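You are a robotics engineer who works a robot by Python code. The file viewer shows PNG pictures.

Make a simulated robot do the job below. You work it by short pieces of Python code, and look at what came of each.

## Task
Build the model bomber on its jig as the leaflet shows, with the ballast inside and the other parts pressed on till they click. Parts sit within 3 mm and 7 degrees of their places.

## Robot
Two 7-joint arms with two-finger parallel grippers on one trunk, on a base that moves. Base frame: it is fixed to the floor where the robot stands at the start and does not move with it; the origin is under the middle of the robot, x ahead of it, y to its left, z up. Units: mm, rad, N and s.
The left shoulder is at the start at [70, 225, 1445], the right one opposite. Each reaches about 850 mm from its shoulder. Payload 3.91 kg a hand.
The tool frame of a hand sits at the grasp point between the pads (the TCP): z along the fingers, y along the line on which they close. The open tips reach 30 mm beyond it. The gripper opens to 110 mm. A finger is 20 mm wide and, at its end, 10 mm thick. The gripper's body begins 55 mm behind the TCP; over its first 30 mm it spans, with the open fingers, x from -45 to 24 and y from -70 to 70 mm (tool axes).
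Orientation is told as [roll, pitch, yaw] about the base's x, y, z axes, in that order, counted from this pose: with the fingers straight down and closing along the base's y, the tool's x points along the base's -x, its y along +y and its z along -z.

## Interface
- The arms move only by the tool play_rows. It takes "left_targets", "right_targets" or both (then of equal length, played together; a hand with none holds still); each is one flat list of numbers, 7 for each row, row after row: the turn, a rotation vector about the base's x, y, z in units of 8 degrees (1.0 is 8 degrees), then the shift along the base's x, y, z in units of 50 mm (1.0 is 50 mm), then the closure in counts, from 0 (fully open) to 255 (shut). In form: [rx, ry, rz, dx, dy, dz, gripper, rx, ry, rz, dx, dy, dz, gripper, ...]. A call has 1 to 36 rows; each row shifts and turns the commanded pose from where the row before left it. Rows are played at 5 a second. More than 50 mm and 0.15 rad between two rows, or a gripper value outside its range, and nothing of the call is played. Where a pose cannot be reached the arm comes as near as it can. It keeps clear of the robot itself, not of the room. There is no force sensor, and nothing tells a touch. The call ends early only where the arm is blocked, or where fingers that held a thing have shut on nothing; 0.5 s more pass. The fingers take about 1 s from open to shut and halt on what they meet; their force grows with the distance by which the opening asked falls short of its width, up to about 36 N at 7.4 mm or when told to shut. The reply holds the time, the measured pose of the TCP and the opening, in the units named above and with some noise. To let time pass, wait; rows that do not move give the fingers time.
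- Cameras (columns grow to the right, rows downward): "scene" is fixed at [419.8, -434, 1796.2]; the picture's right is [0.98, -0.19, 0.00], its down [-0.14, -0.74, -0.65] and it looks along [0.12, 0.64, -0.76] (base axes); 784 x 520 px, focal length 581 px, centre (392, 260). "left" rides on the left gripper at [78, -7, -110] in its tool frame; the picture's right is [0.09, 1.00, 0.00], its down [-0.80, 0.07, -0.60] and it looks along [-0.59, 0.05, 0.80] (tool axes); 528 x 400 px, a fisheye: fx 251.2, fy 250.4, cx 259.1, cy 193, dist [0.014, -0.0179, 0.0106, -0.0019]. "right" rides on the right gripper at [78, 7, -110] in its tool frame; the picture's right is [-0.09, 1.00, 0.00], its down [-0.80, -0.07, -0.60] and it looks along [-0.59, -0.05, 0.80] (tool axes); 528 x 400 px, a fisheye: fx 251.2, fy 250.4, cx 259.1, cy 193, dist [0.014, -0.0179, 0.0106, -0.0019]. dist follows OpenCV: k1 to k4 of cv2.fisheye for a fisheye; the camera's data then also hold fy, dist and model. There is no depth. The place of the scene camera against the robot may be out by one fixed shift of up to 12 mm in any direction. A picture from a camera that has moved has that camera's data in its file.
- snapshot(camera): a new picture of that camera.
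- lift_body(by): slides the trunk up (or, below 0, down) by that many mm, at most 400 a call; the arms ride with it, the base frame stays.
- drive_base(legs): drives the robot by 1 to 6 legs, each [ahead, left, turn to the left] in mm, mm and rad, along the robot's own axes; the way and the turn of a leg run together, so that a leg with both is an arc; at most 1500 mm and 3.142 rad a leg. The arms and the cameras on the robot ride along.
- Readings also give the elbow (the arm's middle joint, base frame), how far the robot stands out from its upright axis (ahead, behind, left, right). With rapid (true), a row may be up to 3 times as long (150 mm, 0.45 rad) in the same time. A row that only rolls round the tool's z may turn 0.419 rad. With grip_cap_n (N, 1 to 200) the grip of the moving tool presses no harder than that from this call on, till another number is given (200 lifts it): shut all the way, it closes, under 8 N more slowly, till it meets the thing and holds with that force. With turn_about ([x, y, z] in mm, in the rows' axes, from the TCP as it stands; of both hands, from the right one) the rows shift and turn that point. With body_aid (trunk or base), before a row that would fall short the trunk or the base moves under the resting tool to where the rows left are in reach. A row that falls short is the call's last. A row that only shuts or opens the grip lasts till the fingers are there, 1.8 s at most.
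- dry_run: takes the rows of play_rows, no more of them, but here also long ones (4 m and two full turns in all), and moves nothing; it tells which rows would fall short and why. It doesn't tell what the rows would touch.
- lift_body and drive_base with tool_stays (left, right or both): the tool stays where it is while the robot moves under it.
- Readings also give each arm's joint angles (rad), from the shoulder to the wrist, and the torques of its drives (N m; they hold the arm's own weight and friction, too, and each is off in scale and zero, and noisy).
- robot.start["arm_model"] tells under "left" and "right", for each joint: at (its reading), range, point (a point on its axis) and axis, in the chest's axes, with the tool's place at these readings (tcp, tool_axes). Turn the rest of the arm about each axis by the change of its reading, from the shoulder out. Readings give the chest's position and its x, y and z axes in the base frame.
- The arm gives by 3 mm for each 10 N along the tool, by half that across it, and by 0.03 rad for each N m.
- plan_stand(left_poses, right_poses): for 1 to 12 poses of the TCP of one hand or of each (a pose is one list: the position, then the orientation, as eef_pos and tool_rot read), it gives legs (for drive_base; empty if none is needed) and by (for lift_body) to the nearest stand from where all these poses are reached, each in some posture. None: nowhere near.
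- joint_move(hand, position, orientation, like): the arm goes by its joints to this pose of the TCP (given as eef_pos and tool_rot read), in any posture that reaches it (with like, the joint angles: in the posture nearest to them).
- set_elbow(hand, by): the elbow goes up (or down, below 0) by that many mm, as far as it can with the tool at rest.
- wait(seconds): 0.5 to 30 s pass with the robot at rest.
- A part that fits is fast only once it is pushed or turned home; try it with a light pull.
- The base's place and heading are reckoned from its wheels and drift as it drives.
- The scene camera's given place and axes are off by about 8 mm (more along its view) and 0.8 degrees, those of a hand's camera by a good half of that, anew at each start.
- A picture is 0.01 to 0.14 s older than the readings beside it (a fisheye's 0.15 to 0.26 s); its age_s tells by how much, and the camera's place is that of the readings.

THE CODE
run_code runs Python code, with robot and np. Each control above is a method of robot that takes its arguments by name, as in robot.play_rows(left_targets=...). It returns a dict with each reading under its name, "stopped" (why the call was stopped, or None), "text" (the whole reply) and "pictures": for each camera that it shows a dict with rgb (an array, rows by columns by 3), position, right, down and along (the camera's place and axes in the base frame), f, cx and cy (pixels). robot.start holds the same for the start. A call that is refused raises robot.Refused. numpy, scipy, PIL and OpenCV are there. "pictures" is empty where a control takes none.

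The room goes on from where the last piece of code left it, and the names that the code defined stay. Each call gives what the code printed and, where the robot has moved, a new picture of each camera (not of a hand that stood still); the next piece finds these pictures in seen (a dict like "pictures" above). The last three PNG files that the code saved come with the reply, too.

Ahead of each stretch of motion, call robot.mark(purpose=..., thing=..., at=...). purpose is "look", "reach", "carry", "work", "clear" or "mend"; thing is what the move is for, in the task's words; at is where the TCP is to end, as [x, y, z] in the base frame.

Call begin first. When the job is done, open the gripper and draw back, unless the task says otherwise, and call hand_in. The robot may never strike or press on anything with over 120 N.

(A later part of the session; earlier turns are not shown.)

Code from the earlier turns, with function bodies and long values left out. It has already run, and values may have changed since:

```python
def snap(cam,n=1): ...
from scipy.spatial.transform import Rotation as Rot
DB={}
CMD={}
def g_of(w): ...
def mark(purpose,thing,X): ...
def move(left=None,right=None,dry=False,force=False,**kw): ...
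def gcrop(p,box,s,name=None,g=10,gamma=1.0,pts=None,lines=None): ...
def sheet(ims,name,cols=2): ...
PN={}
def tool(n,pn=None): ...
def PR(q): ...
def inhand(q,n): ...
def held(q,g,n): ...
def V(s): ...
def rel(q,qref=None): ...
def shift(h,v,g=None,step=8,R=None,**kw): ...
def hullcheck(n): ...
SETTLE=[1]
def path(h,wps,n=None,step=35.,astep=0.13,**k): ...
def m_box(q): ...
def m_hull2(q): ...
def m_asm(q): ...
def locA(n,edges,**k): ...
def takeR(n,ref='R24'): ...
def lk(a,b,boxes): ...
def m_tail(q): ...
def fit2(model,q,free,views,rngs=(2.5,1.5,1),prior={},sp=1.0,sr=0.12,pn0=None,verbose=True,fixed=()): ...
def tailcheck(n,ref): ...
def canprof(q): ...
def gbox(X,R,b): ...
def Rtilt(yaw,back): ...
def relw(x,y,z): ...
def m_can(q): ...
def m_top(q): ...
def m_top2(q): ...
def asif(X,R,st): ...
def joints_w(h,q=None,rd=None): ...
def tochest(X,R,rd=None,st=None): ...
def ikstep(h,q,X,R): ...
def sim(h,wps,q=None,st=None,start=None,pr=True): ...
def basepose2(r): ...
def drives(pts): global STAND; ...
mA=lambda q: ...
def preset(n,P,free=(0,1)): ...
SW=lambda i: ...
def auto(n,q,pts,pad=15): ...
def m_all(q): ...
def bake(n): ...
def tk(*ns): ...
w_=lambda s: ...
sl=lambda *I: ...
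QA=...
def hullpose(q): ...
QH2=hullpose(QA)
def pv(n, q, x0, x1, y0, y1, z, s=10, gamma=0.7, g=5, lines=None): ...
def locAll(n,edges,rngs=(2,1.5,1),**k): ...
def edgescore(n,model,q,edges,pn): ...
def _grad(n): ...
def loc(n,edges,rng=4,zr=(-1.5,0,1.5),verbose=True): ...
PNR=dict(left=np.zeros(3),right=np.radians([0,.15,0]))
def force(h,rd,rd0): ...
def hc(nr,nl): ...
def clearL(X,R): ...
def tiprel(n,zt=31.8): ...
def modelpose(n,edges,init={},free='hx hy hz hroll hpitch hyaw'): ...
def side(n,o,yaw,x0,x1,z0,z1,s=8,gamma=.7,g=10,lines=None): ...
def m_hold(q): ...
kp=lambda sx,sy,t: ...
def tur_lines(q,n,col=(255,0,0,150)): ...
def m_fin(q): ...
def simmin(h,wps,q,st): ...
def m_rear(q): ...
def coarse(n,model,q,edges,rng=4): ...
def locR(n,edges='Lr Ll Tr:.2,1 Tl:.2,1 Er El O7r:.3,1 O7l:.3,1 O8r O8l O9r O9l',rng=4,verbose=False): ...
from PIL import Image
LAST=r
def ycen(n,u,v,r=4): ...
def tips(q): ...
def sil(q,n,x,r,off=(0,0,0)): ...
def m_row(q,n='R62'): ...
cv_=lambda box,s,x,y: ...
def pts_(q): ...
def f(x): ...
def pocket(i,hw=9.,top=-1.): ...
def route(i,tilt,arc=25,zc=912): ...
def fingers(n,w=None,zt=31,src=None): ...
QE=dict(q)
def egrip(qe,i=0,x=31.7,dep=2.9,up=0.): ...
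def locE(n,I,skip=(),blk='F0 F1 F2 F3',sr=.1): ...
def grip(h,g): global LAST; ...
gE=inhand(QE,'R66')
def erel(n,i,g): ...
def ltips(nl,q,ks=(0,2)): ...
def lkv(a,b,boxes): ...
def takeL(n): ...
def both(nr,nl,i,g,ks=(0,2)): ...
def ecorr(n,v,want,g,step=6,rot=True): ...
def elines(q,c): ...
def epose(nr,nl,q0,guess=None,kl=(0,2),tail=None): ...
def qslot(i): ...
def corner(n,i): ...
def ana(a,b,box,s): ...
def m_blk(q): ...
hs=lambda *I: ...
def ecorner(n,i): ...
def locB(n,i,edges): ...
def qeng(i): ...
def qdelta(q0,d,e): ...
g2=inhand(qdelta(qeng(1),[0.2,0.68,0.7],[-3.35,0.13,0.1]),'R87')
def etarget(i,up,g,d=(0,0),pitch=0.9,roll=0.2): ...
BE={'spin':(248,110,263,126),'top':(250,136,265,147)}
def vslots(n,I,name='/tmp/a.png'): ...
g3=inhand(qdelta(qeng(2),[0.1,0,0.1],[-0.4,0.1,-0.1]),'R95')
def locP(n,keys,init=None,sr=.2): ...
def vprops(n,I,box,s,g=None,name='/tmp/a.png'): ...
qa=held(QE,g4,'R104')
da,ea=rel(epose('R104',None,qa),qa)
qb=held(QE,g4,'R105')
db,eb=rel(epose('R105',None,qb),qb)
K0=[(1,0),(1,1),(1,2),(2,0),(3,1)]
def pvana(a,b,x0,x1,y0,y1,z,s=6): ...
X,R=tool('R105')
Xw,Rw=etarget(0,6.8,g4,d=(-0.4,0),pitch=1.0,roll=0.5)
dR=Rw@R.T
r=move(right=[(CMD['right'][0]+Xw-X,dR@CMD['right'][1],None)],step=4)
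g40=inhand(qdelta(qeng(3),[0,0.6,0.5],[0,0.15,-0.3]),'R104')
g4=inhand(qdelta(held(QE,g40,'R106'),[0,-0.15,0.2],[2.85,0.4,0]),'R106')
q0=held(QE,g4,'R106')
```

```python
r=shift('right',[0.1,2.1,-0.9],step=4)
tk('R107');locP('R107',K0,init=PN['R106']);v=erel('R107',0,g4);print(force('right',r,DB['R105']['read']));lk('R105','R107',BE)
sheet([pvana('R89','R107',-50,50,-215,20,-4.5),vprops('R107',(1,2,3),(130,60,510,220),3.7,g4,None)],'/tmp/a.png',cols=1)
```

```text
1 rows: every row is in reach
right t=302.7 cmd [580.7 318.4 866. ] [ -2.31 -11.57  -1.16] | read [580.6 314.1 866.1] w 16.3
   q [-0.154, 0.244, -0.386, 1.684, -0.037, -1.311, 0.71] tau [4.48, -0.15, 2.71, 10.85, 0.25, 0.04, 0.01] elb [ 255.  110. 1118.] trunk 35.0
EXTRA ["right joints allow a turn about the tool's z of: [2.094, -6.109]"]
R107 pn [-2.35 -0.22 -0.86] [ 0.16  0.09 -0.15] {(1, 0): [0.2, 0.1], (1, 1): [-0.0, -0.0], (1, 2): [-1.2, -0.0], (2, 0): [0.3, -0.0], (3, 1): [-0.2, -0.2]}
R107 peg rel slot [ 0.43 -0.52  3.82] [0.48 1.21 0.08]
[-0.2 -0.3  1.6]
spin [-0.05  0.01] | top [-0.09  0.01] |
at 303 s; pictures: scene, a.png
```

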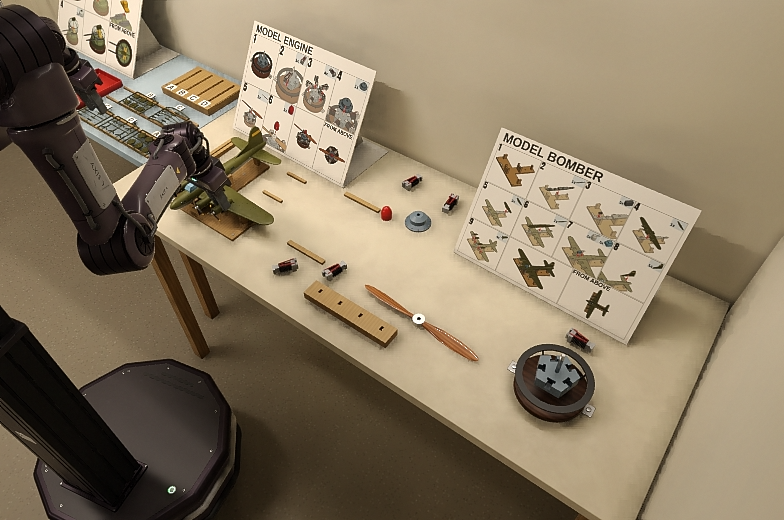

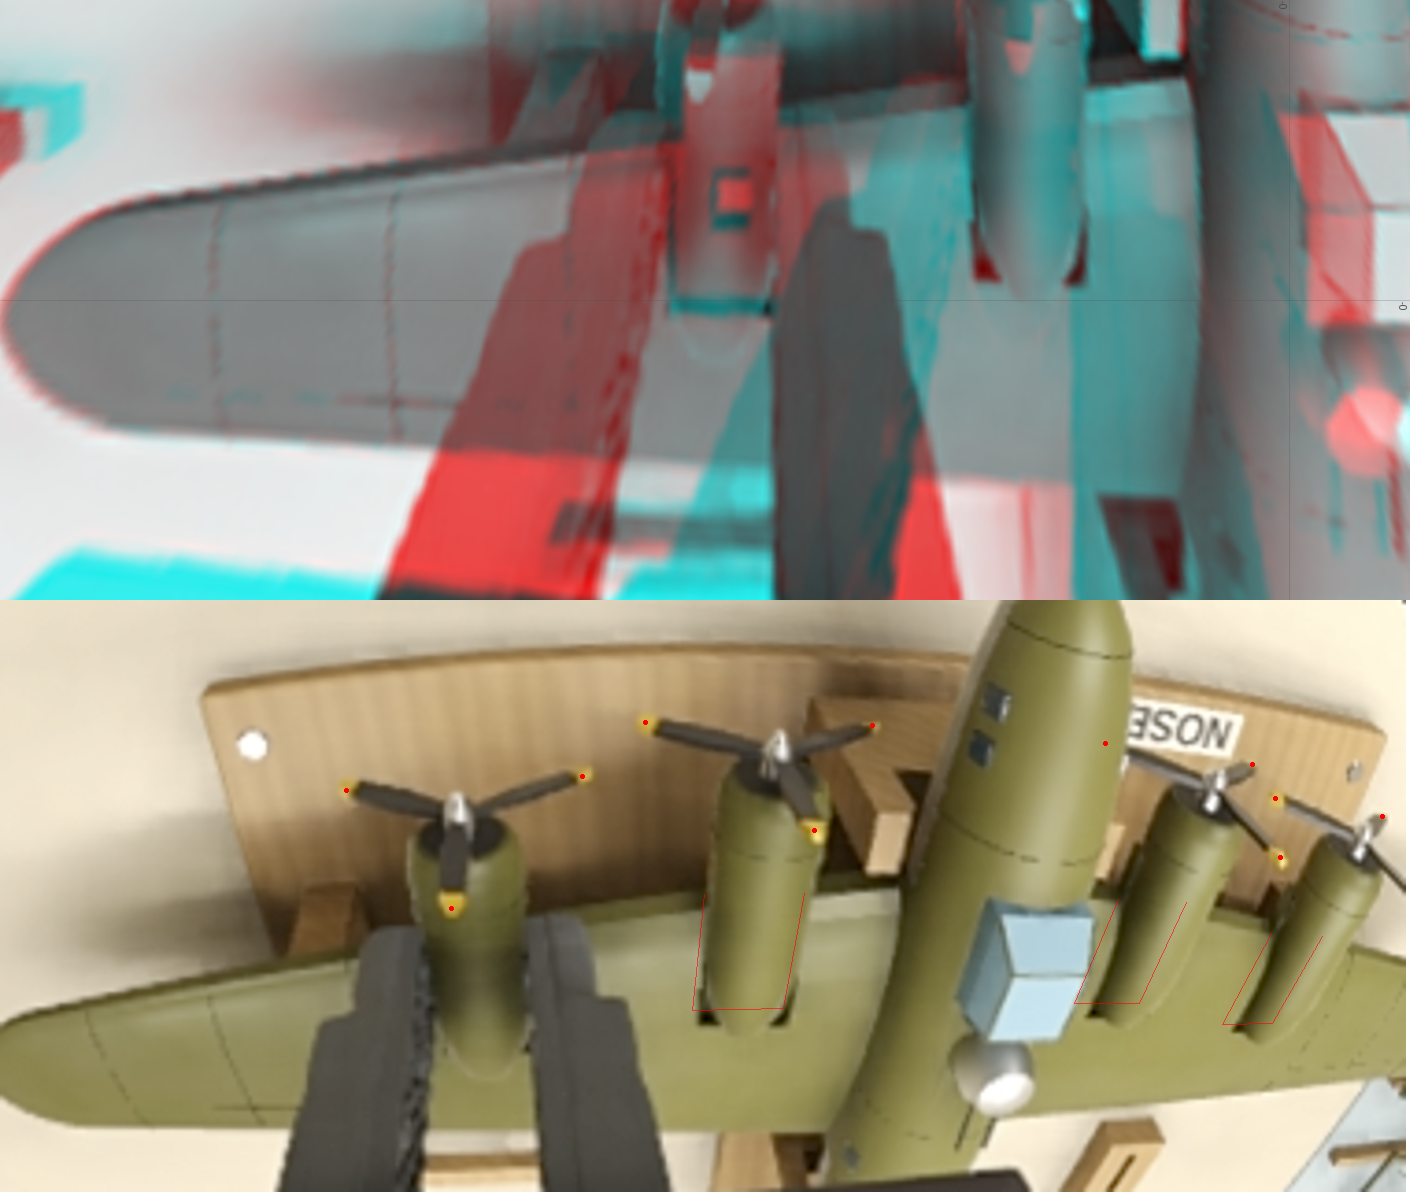

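```python
r=shift('right',[-0.3,0.3,-5],step=2.5)
tk('R108');locP('R108',K0,init=PN['R107']);v=erel('R108',0,g4);print(force('right',r,DB['R107']['read']));lk('R107','R108',BE)
```

```text
4 rows: every row is in reach
right t=304.0 cmd [580.4 318.7 861. ] [ -2.31 -11.57  -1.16] | read [579.3 314.  862.7] w 16.3
   q [-0.148, 0.253, -0.403, 1.672, -0.024, -1.299, 0.716] tau [3.37, 0.2, 2.64, 7.75, 0.11, 0.01, -0.05] elb [ 256.  111. 1120.] trunk 35.0
EXTRA ["right joints allow a turn about the tool's z of: [1.92, -6.109]"]
R108 pn [-0.56 -0.48 -1.6 ] [ 0.14  0.1  -0.27] {(1, 0): [0.1, 0.2], (1, 1): [0.1, 0.1], (1, 2): [-1.0, -0.5], (2, 0): [0.2, 0.0], (3, 1): [-0.2, -0.2]}
R108 peg rel slot [ 0.22 -0.35  0.89] [ 0.21  0.94 -0.11]
[  3.6   1.  -10. ]
spin [ 0.01 -0.24] | top [-0.01 -0.64] |
at 304 s; pictures: scene, right
```

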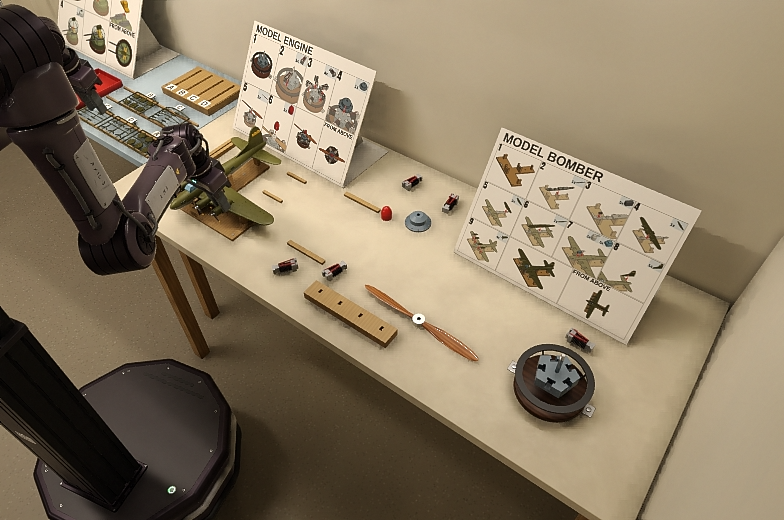

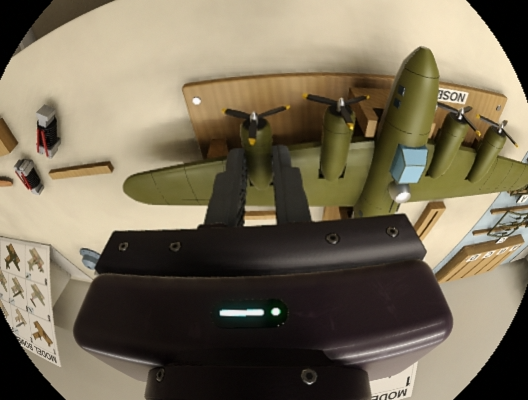

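```python
mark('work','engine',CMD['right'][0]+[0,0,-1])
r=shift('right',[-0.6,0,-8],step=3)
tk('R109');locP('R109',K0,init=PN['R108']);v=erel('R109',0,g4);print(force('right',r,DB['R107']['read']));lk('R107','R109',BE)
ana('R108','R109',(120,70,470,220),4).save('/tmp/a.png')
```

```text
4 rows: every row is in reach
right t=305.3 cmd [579.8 318.7 853. ] [ -2.31 -11.57  -1.16] | read [580.2 313.7 862.8] w 16.3
   q [-0.147, 0.253, -0.405, 1.665, -0.019, -1.29, 0.716] tau [0.53, 0.35, -0.46, 0.71, -0.17, 0.08, 0.07] elb [ 256.  111. 1120.] trunk 35.0
EXTRA ["right joints allow a turn about the tool's z of: [1.92, -6.109]"]
R109 pn [-1.55 -0.35 -0.34] [ 0.15  0.12 -0.14] {(1, 0): [0.2, 0.3], (1, 1): [0.0, 0.1], (1, 2): [-1.1, -0.5], (2, 0): [0.4, 0.1], (3, 1): [-0.3, -0.3]}
R109 peg rel slot [ 0.41 -0.29  0.59] [ 0.33  0.57 -0.22]
[ 10.6   6.4 -33.9]
spin [ 0.   -0.82] | top [ 0.24 -1.72] |
at 305 s; pictures: scene, a.png
```

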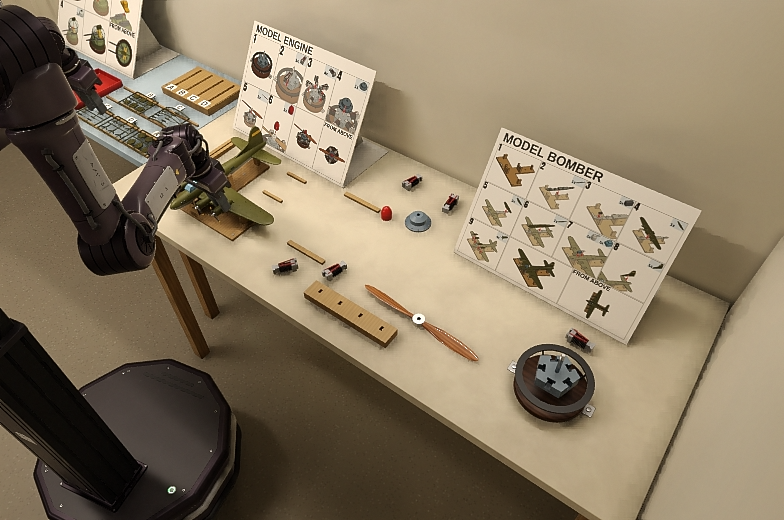

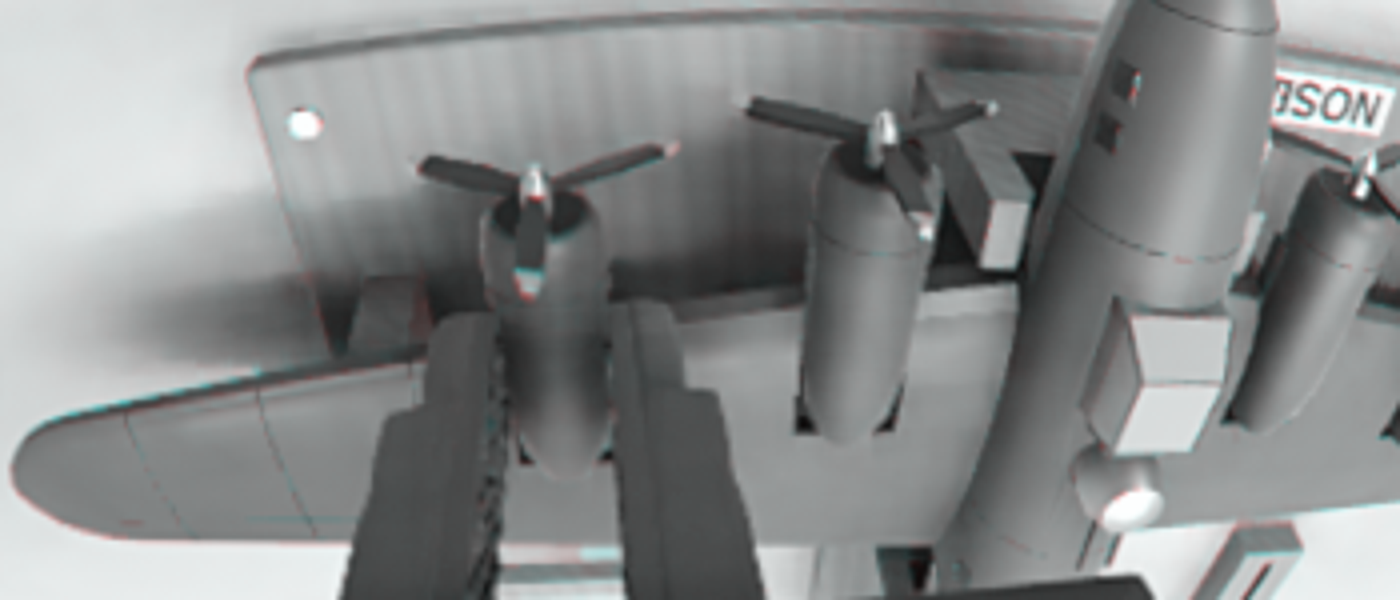

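```python
r=shift('right',[0.6,0,15],step=6)
tk('R110');print(force('right',r,DB['R107']['read']))
ana('R109','R110',(110,70,460,220),4).save('/tmp/a.png')
```

```text
4 rows: every row is in reach
right t=306.6 cmd [580.4 318.7 868. ] [ -2.31 -11.57  -1.16] | read [578.5 313.9 868.8] w 16.3
   q [-0.154, 0.251, -0.398, 1.693, -0.023, -1.316, 0.716] tau [4.01, 0.49, 1.91, 11.15, 0.17, 0.02, -0.06] elb [ 255.  111. 1121.] trunk 35.0
EXTRA ["right joints allow a turn about the tool's z of: [2.094, -6.109]"]
[-2.  -0.7  1.7]
at 307 s; pictures: scene, right, a.png
```

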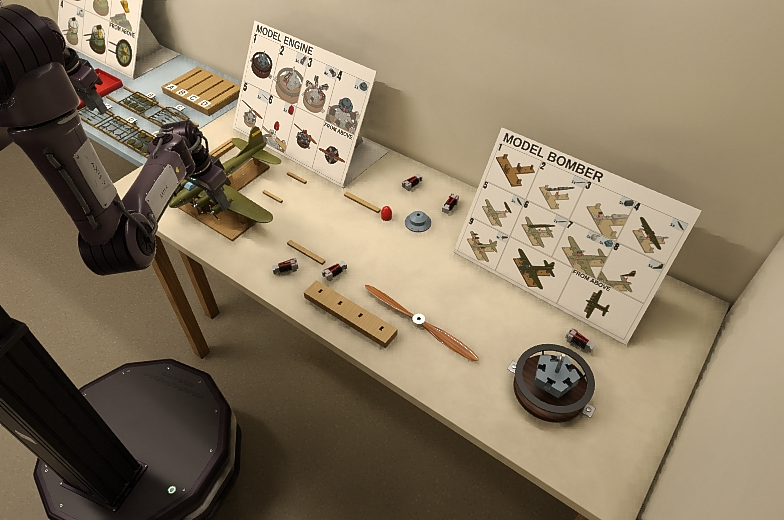

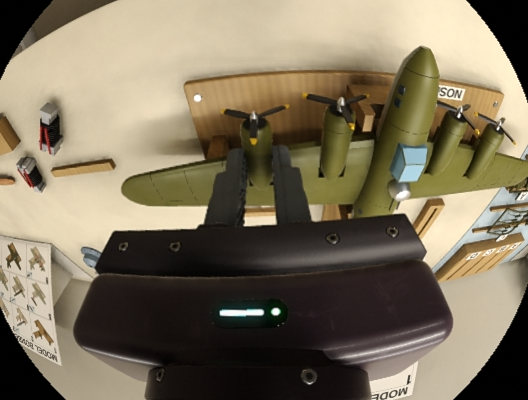

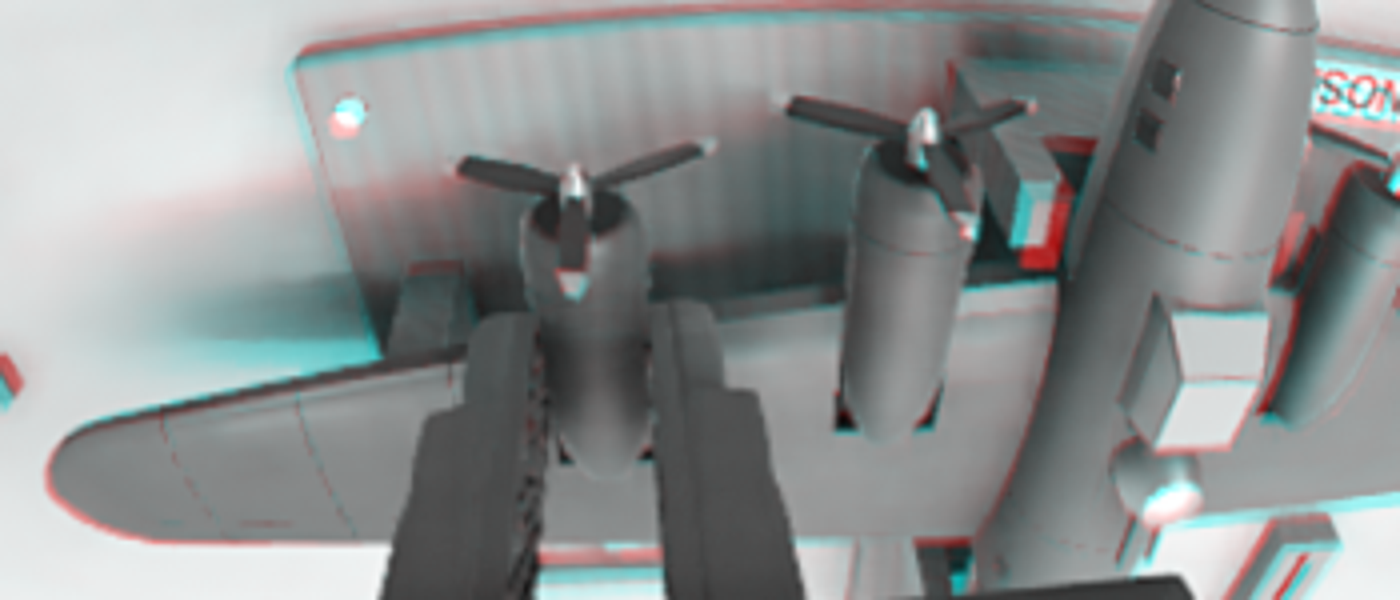

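```python
X,R=CMD['right'][:2];Xp=np.array([600,235,975.]);Rp=Rtilt(-1.3,12)
wps=[(X+[0,0,25],R),(X+[6,-20,62],R),(Xp,Rp)]
q_=simmin('right',wps,LAST['right_joint angles'],None);assert q_[5]>-1.63
mark('clear','engine',Xp);SETTLE[0]=0
r=move(right=[(X+[0,0,-6.5],R,None)],step=4,quiet=True)
r=grip('right',g_of(28));SETTLE[0]=2
r=move(right=[wps[0]+(None,),wps[1]+(g_of(50),),wps[2]+(0,)],step=28)
tk('R111');takeL('L100')
gcrop(DB['R111'],(170,0,500,215),4.5,'/tmp/a.png',gamma=.75,g=0)
gcrop(DB['L100'],(0,10,175,225),5,'/tmp/b.png',gamma=.75,g=0)
S=snap('scene',6);sheet([gcrop(S,(135,110,295,250),6,gamma=.8,g=0),gcrop(S,(455,200,655,340),6,gamma=.8,g=0)],'/tmp/c.png')
```

```text
end [-0.26  0.03  0.06  2.01 -0.19 -1.56  0.39] min q2 0.03 q6 -1.56 max|q5| 0.19 minq4 1.70
3 rows: every row is in reach
EXTRA ["right joints allow a turn about the tool's z of: [1.92, -6.109]"]
w 28.0 None
7 rows: every row is in reach
right t=310.1 cmd [600. 235. 975.] [  0.  -12.   -1.3] | read [598.9 231.3 974.4] w 109.8
   q [-0.271, 0.012, 0.091, 2.025, -0.206, -1.545, 0.367] tau [4.36, 1.14, 0.86, 10.19, 0.25, 0.13, 0.07] elb [ 206.  164. 1114.] trunk 35.0
EXTRA ["right joints allow a turn about the tool's z of: [3.84, -4.189]"]
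L100 {'nose': [-0.6, -1.34], 'line': [-0.31, 0.2], 'tip': [0.58, 1.12]}
at 310 s; pictures: scene, right, a.png, b.png
```

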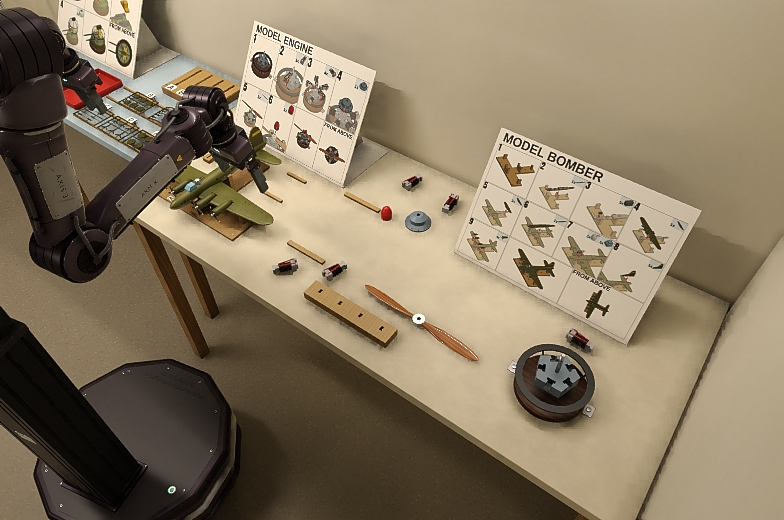

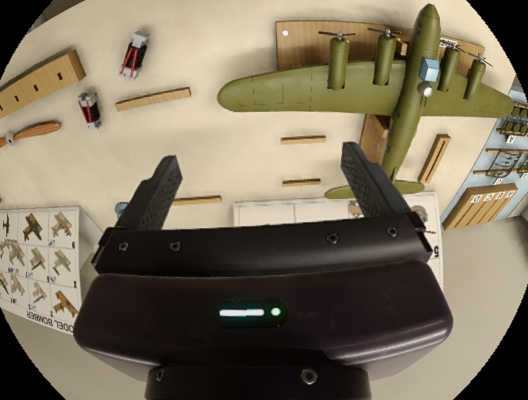

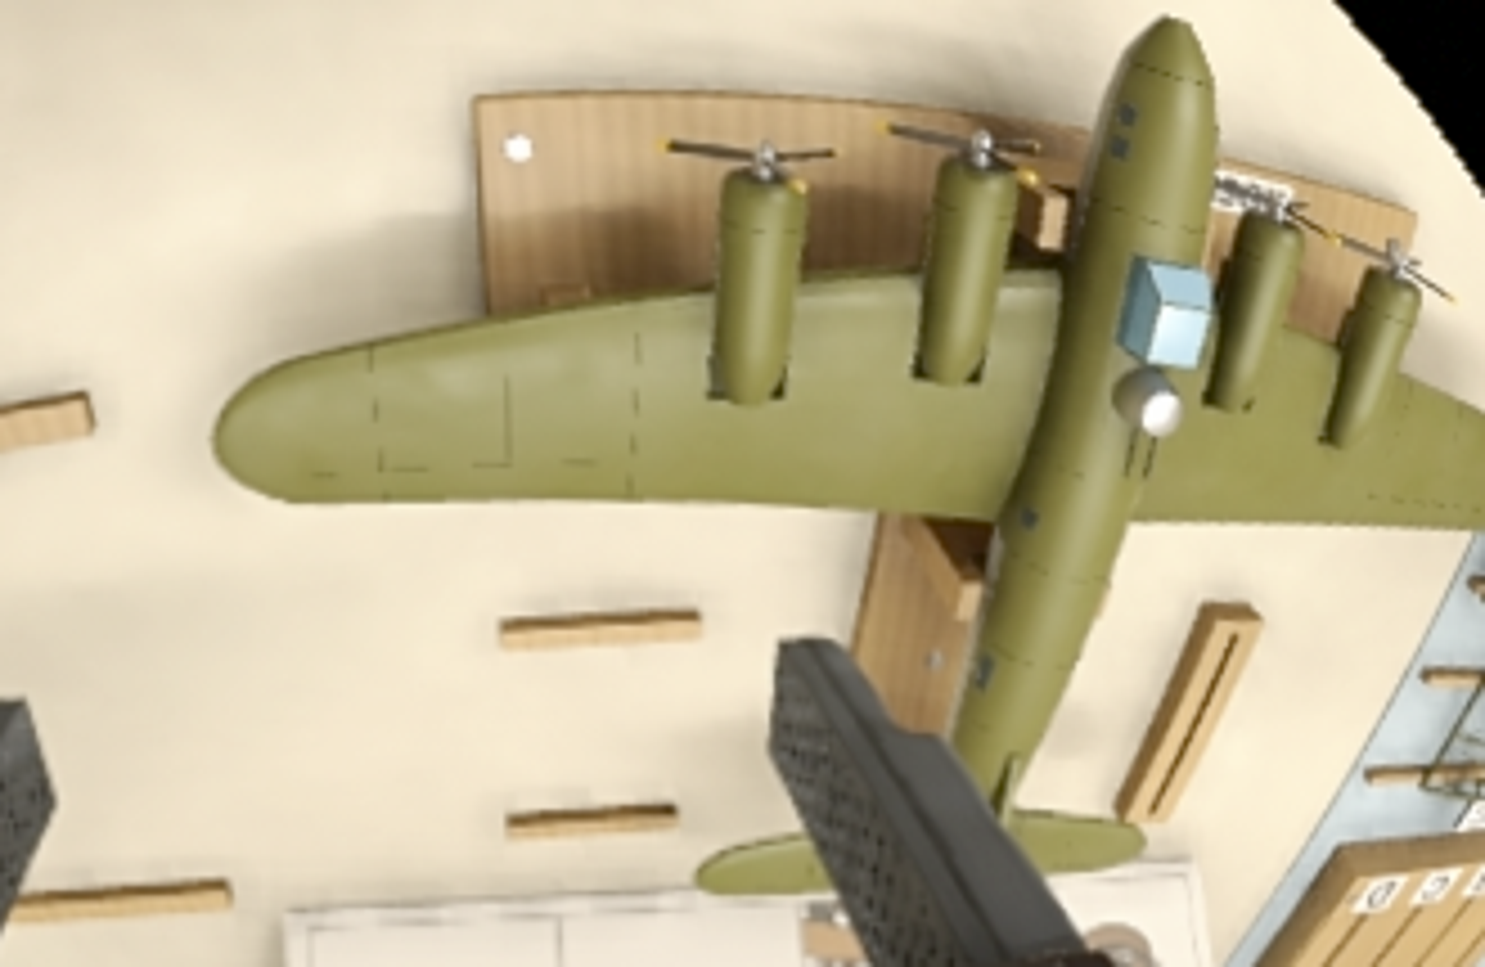

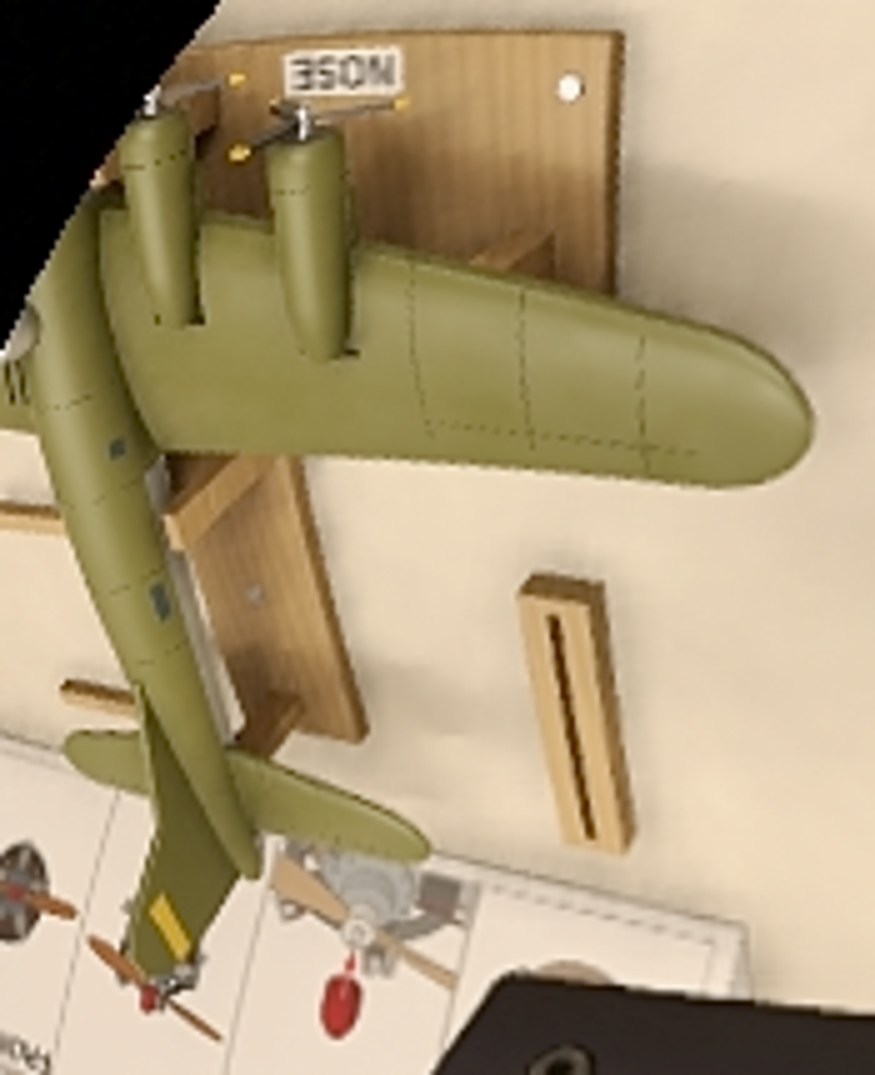

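```python
lk('L73','L100',{'screw':(107,22,121,36),'corner':(115,12,130,28),'holder':(102,120,126,140),'jigtail':(60,145,78,163),'tailtipL':(72,165,90,186),'tailtipR':(10,152,26,170),'fin':(28,186,42,205),'win':(28,124,38,138),'wingtip':(145,75,165,108)})
a=ana('L73','L100',(0,10,175,225),4.5)
b=gcrop(S,(455,125,700,340),4.5,gamma=.9,g=0)
sheet([a,b],'/tmp/a.png')
locP('R111',[(0,0),(0,1),(1,0),(1,1),(3,0)],init=np.r_[-1,0,-1,PNR['right']*[1,1,.3]]);vprops('R111',(0,1,2,3),(300,10,510,115),7,None,'/tmp/b.png')
pn=PN['R111'].copy();X1,R1=tool('R111')
loc('R111','A1f:0,.18 A1f:.85,1 A1r:0,.4 A1l:0,.2',rng=3);X2,R2=tool('R111');PN['R111']=pn
Xh=PR(QH2)[0];print('model shift vs jig',(X2+R2@R1.T@(Xh-X1)-Xh).round(1),np.degrees(Rot.from_matrix(R2@R1.T).as_rotvec()).round(2),'earlier yaw in jig',QA['hyaw'])
```

```text
screw [-0.24 -1.79] | corner [-0.29 -1.52] | holder [-0.55 -0.69] | jigtail [-0.57 -0.39] | tailtipL [-0.89 -0.12] | tailtipR [-0.73 -0.74] | fin [-1.2  -0.27] | win [-0.55 -0.39] | wingtip [0.56 1.1 ] | 
R111 pn [-0.01 -0.56 -0.12] [ 0.27  0.09 -0.07] {(0, 0): [-1.3, 1.2], (0, 1): [0.4, -0.1], (1, 0): [-0.2, -0.1], (1, 1): [0.0, -0.0], (3, 0): [0.4, -0.1]}
hx=-60.16(1.00)
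  rms 0.25 off: []
   R111 [-2.4  -0.63  0.32] [ 0.23  0.14 -0.68]
model shift vs jig [-0.7 -0.3  0.3] [-0.04  0.05 -0.61] earlier yaw in jig -0.4182382413183273
at 310 s; pictures: b.png
```

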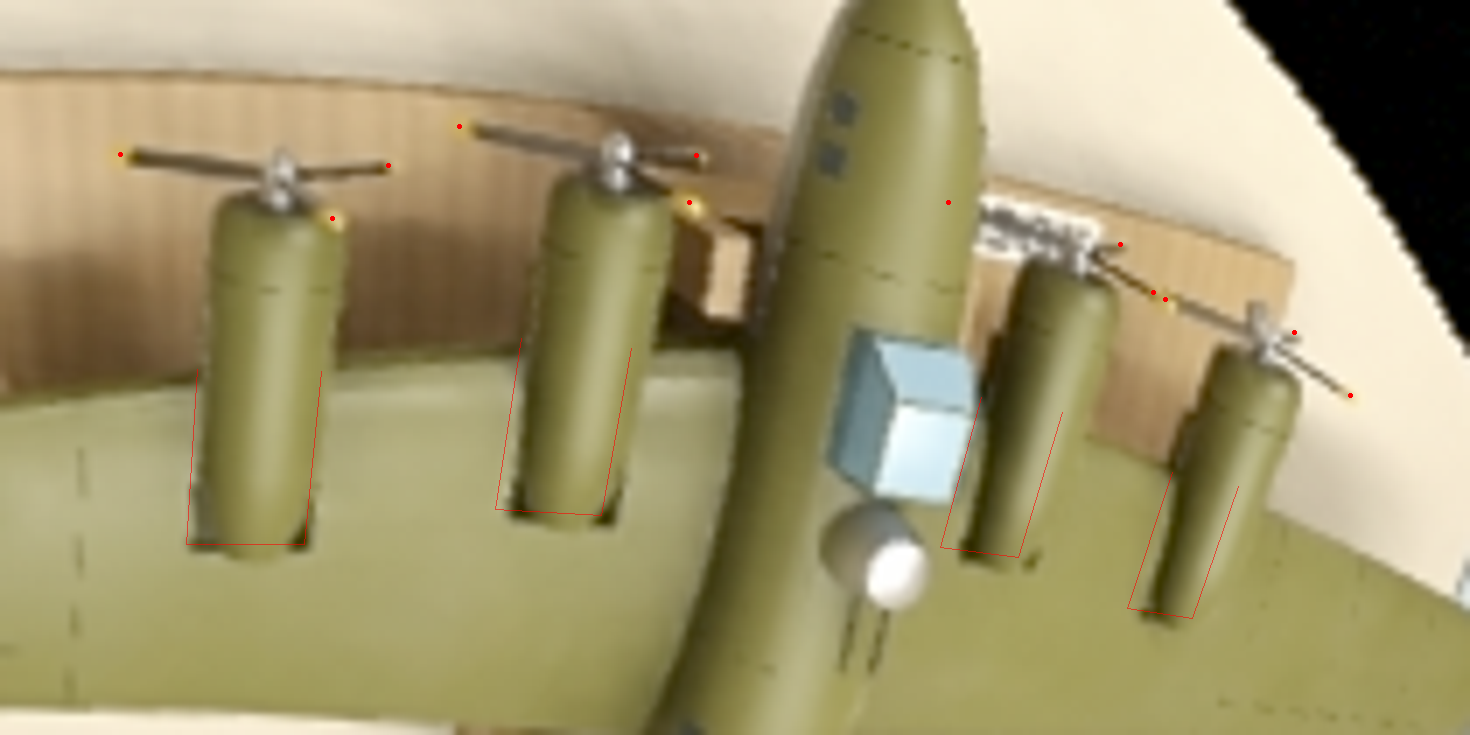

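View /tmp/a.png

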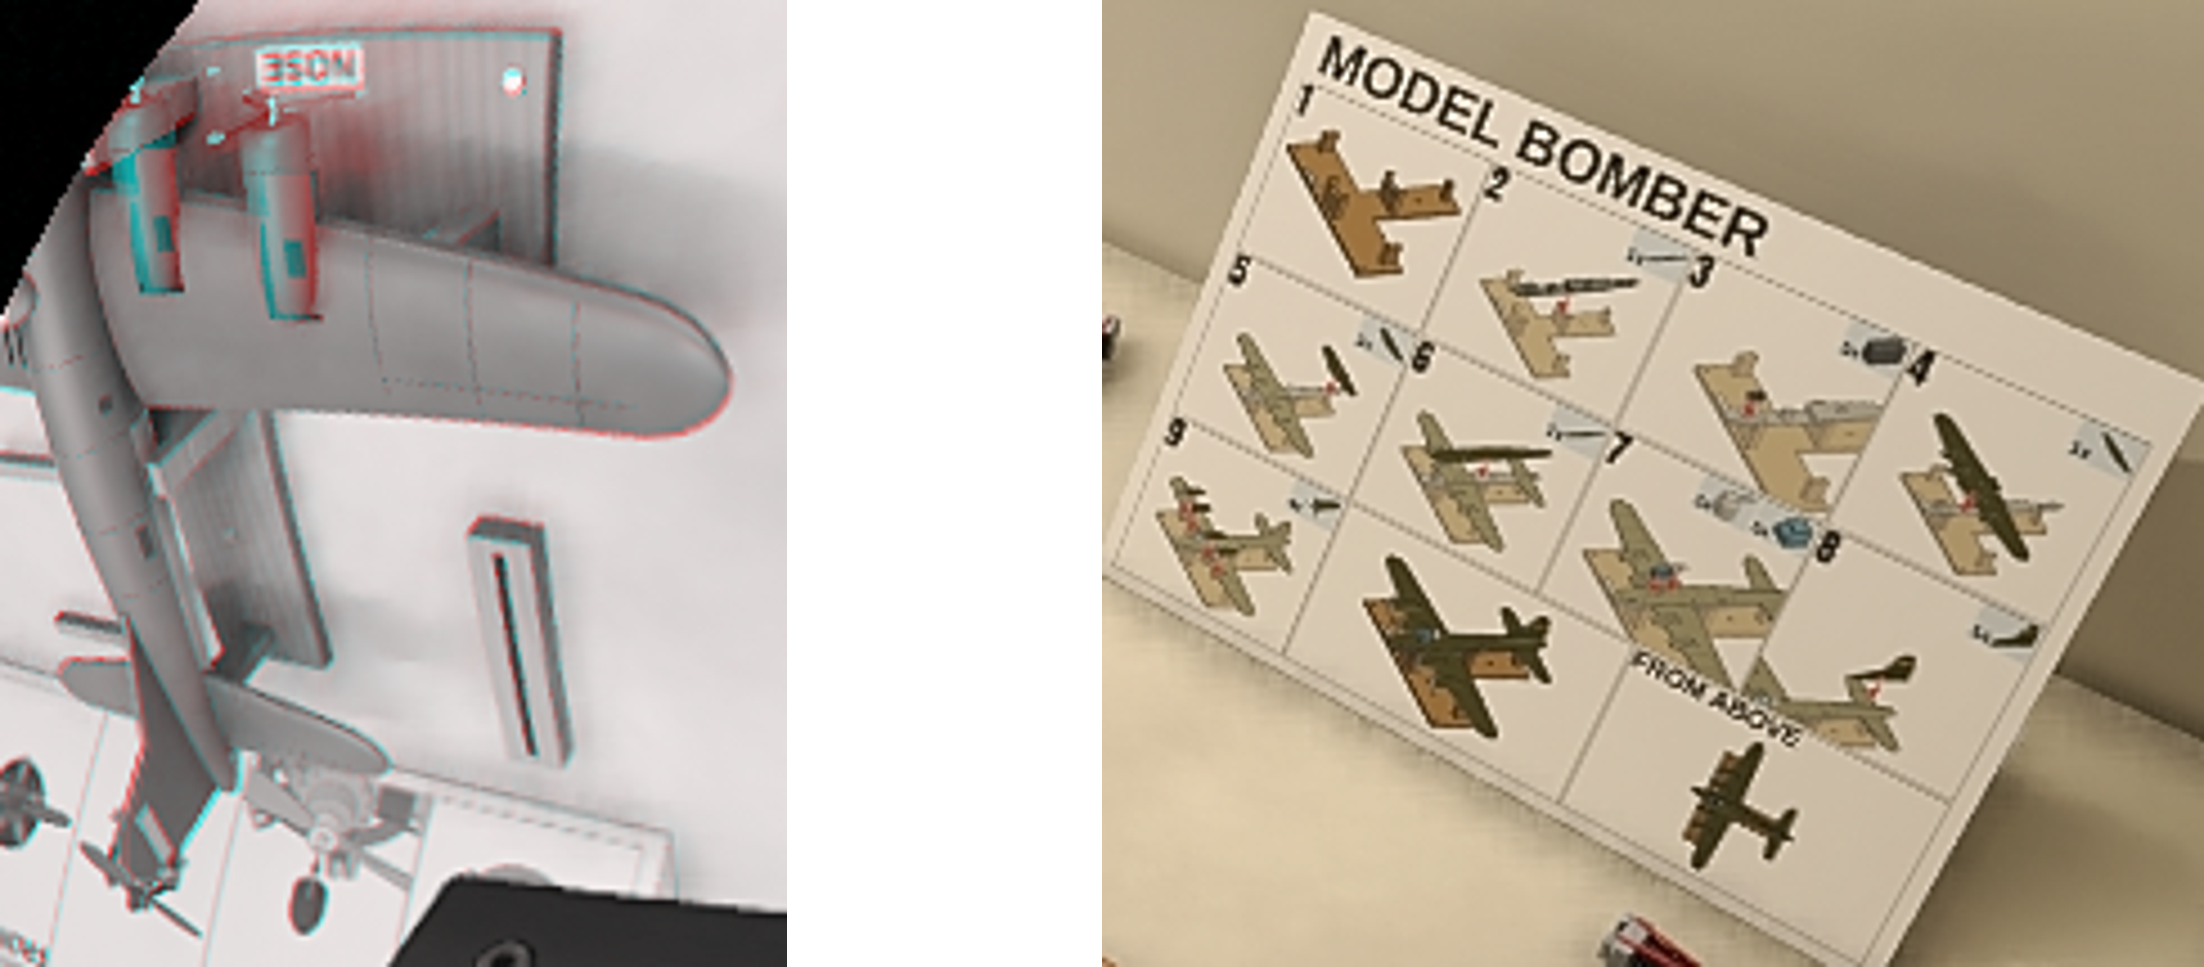

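Request:
hand_in()

```text
Handed in.
```

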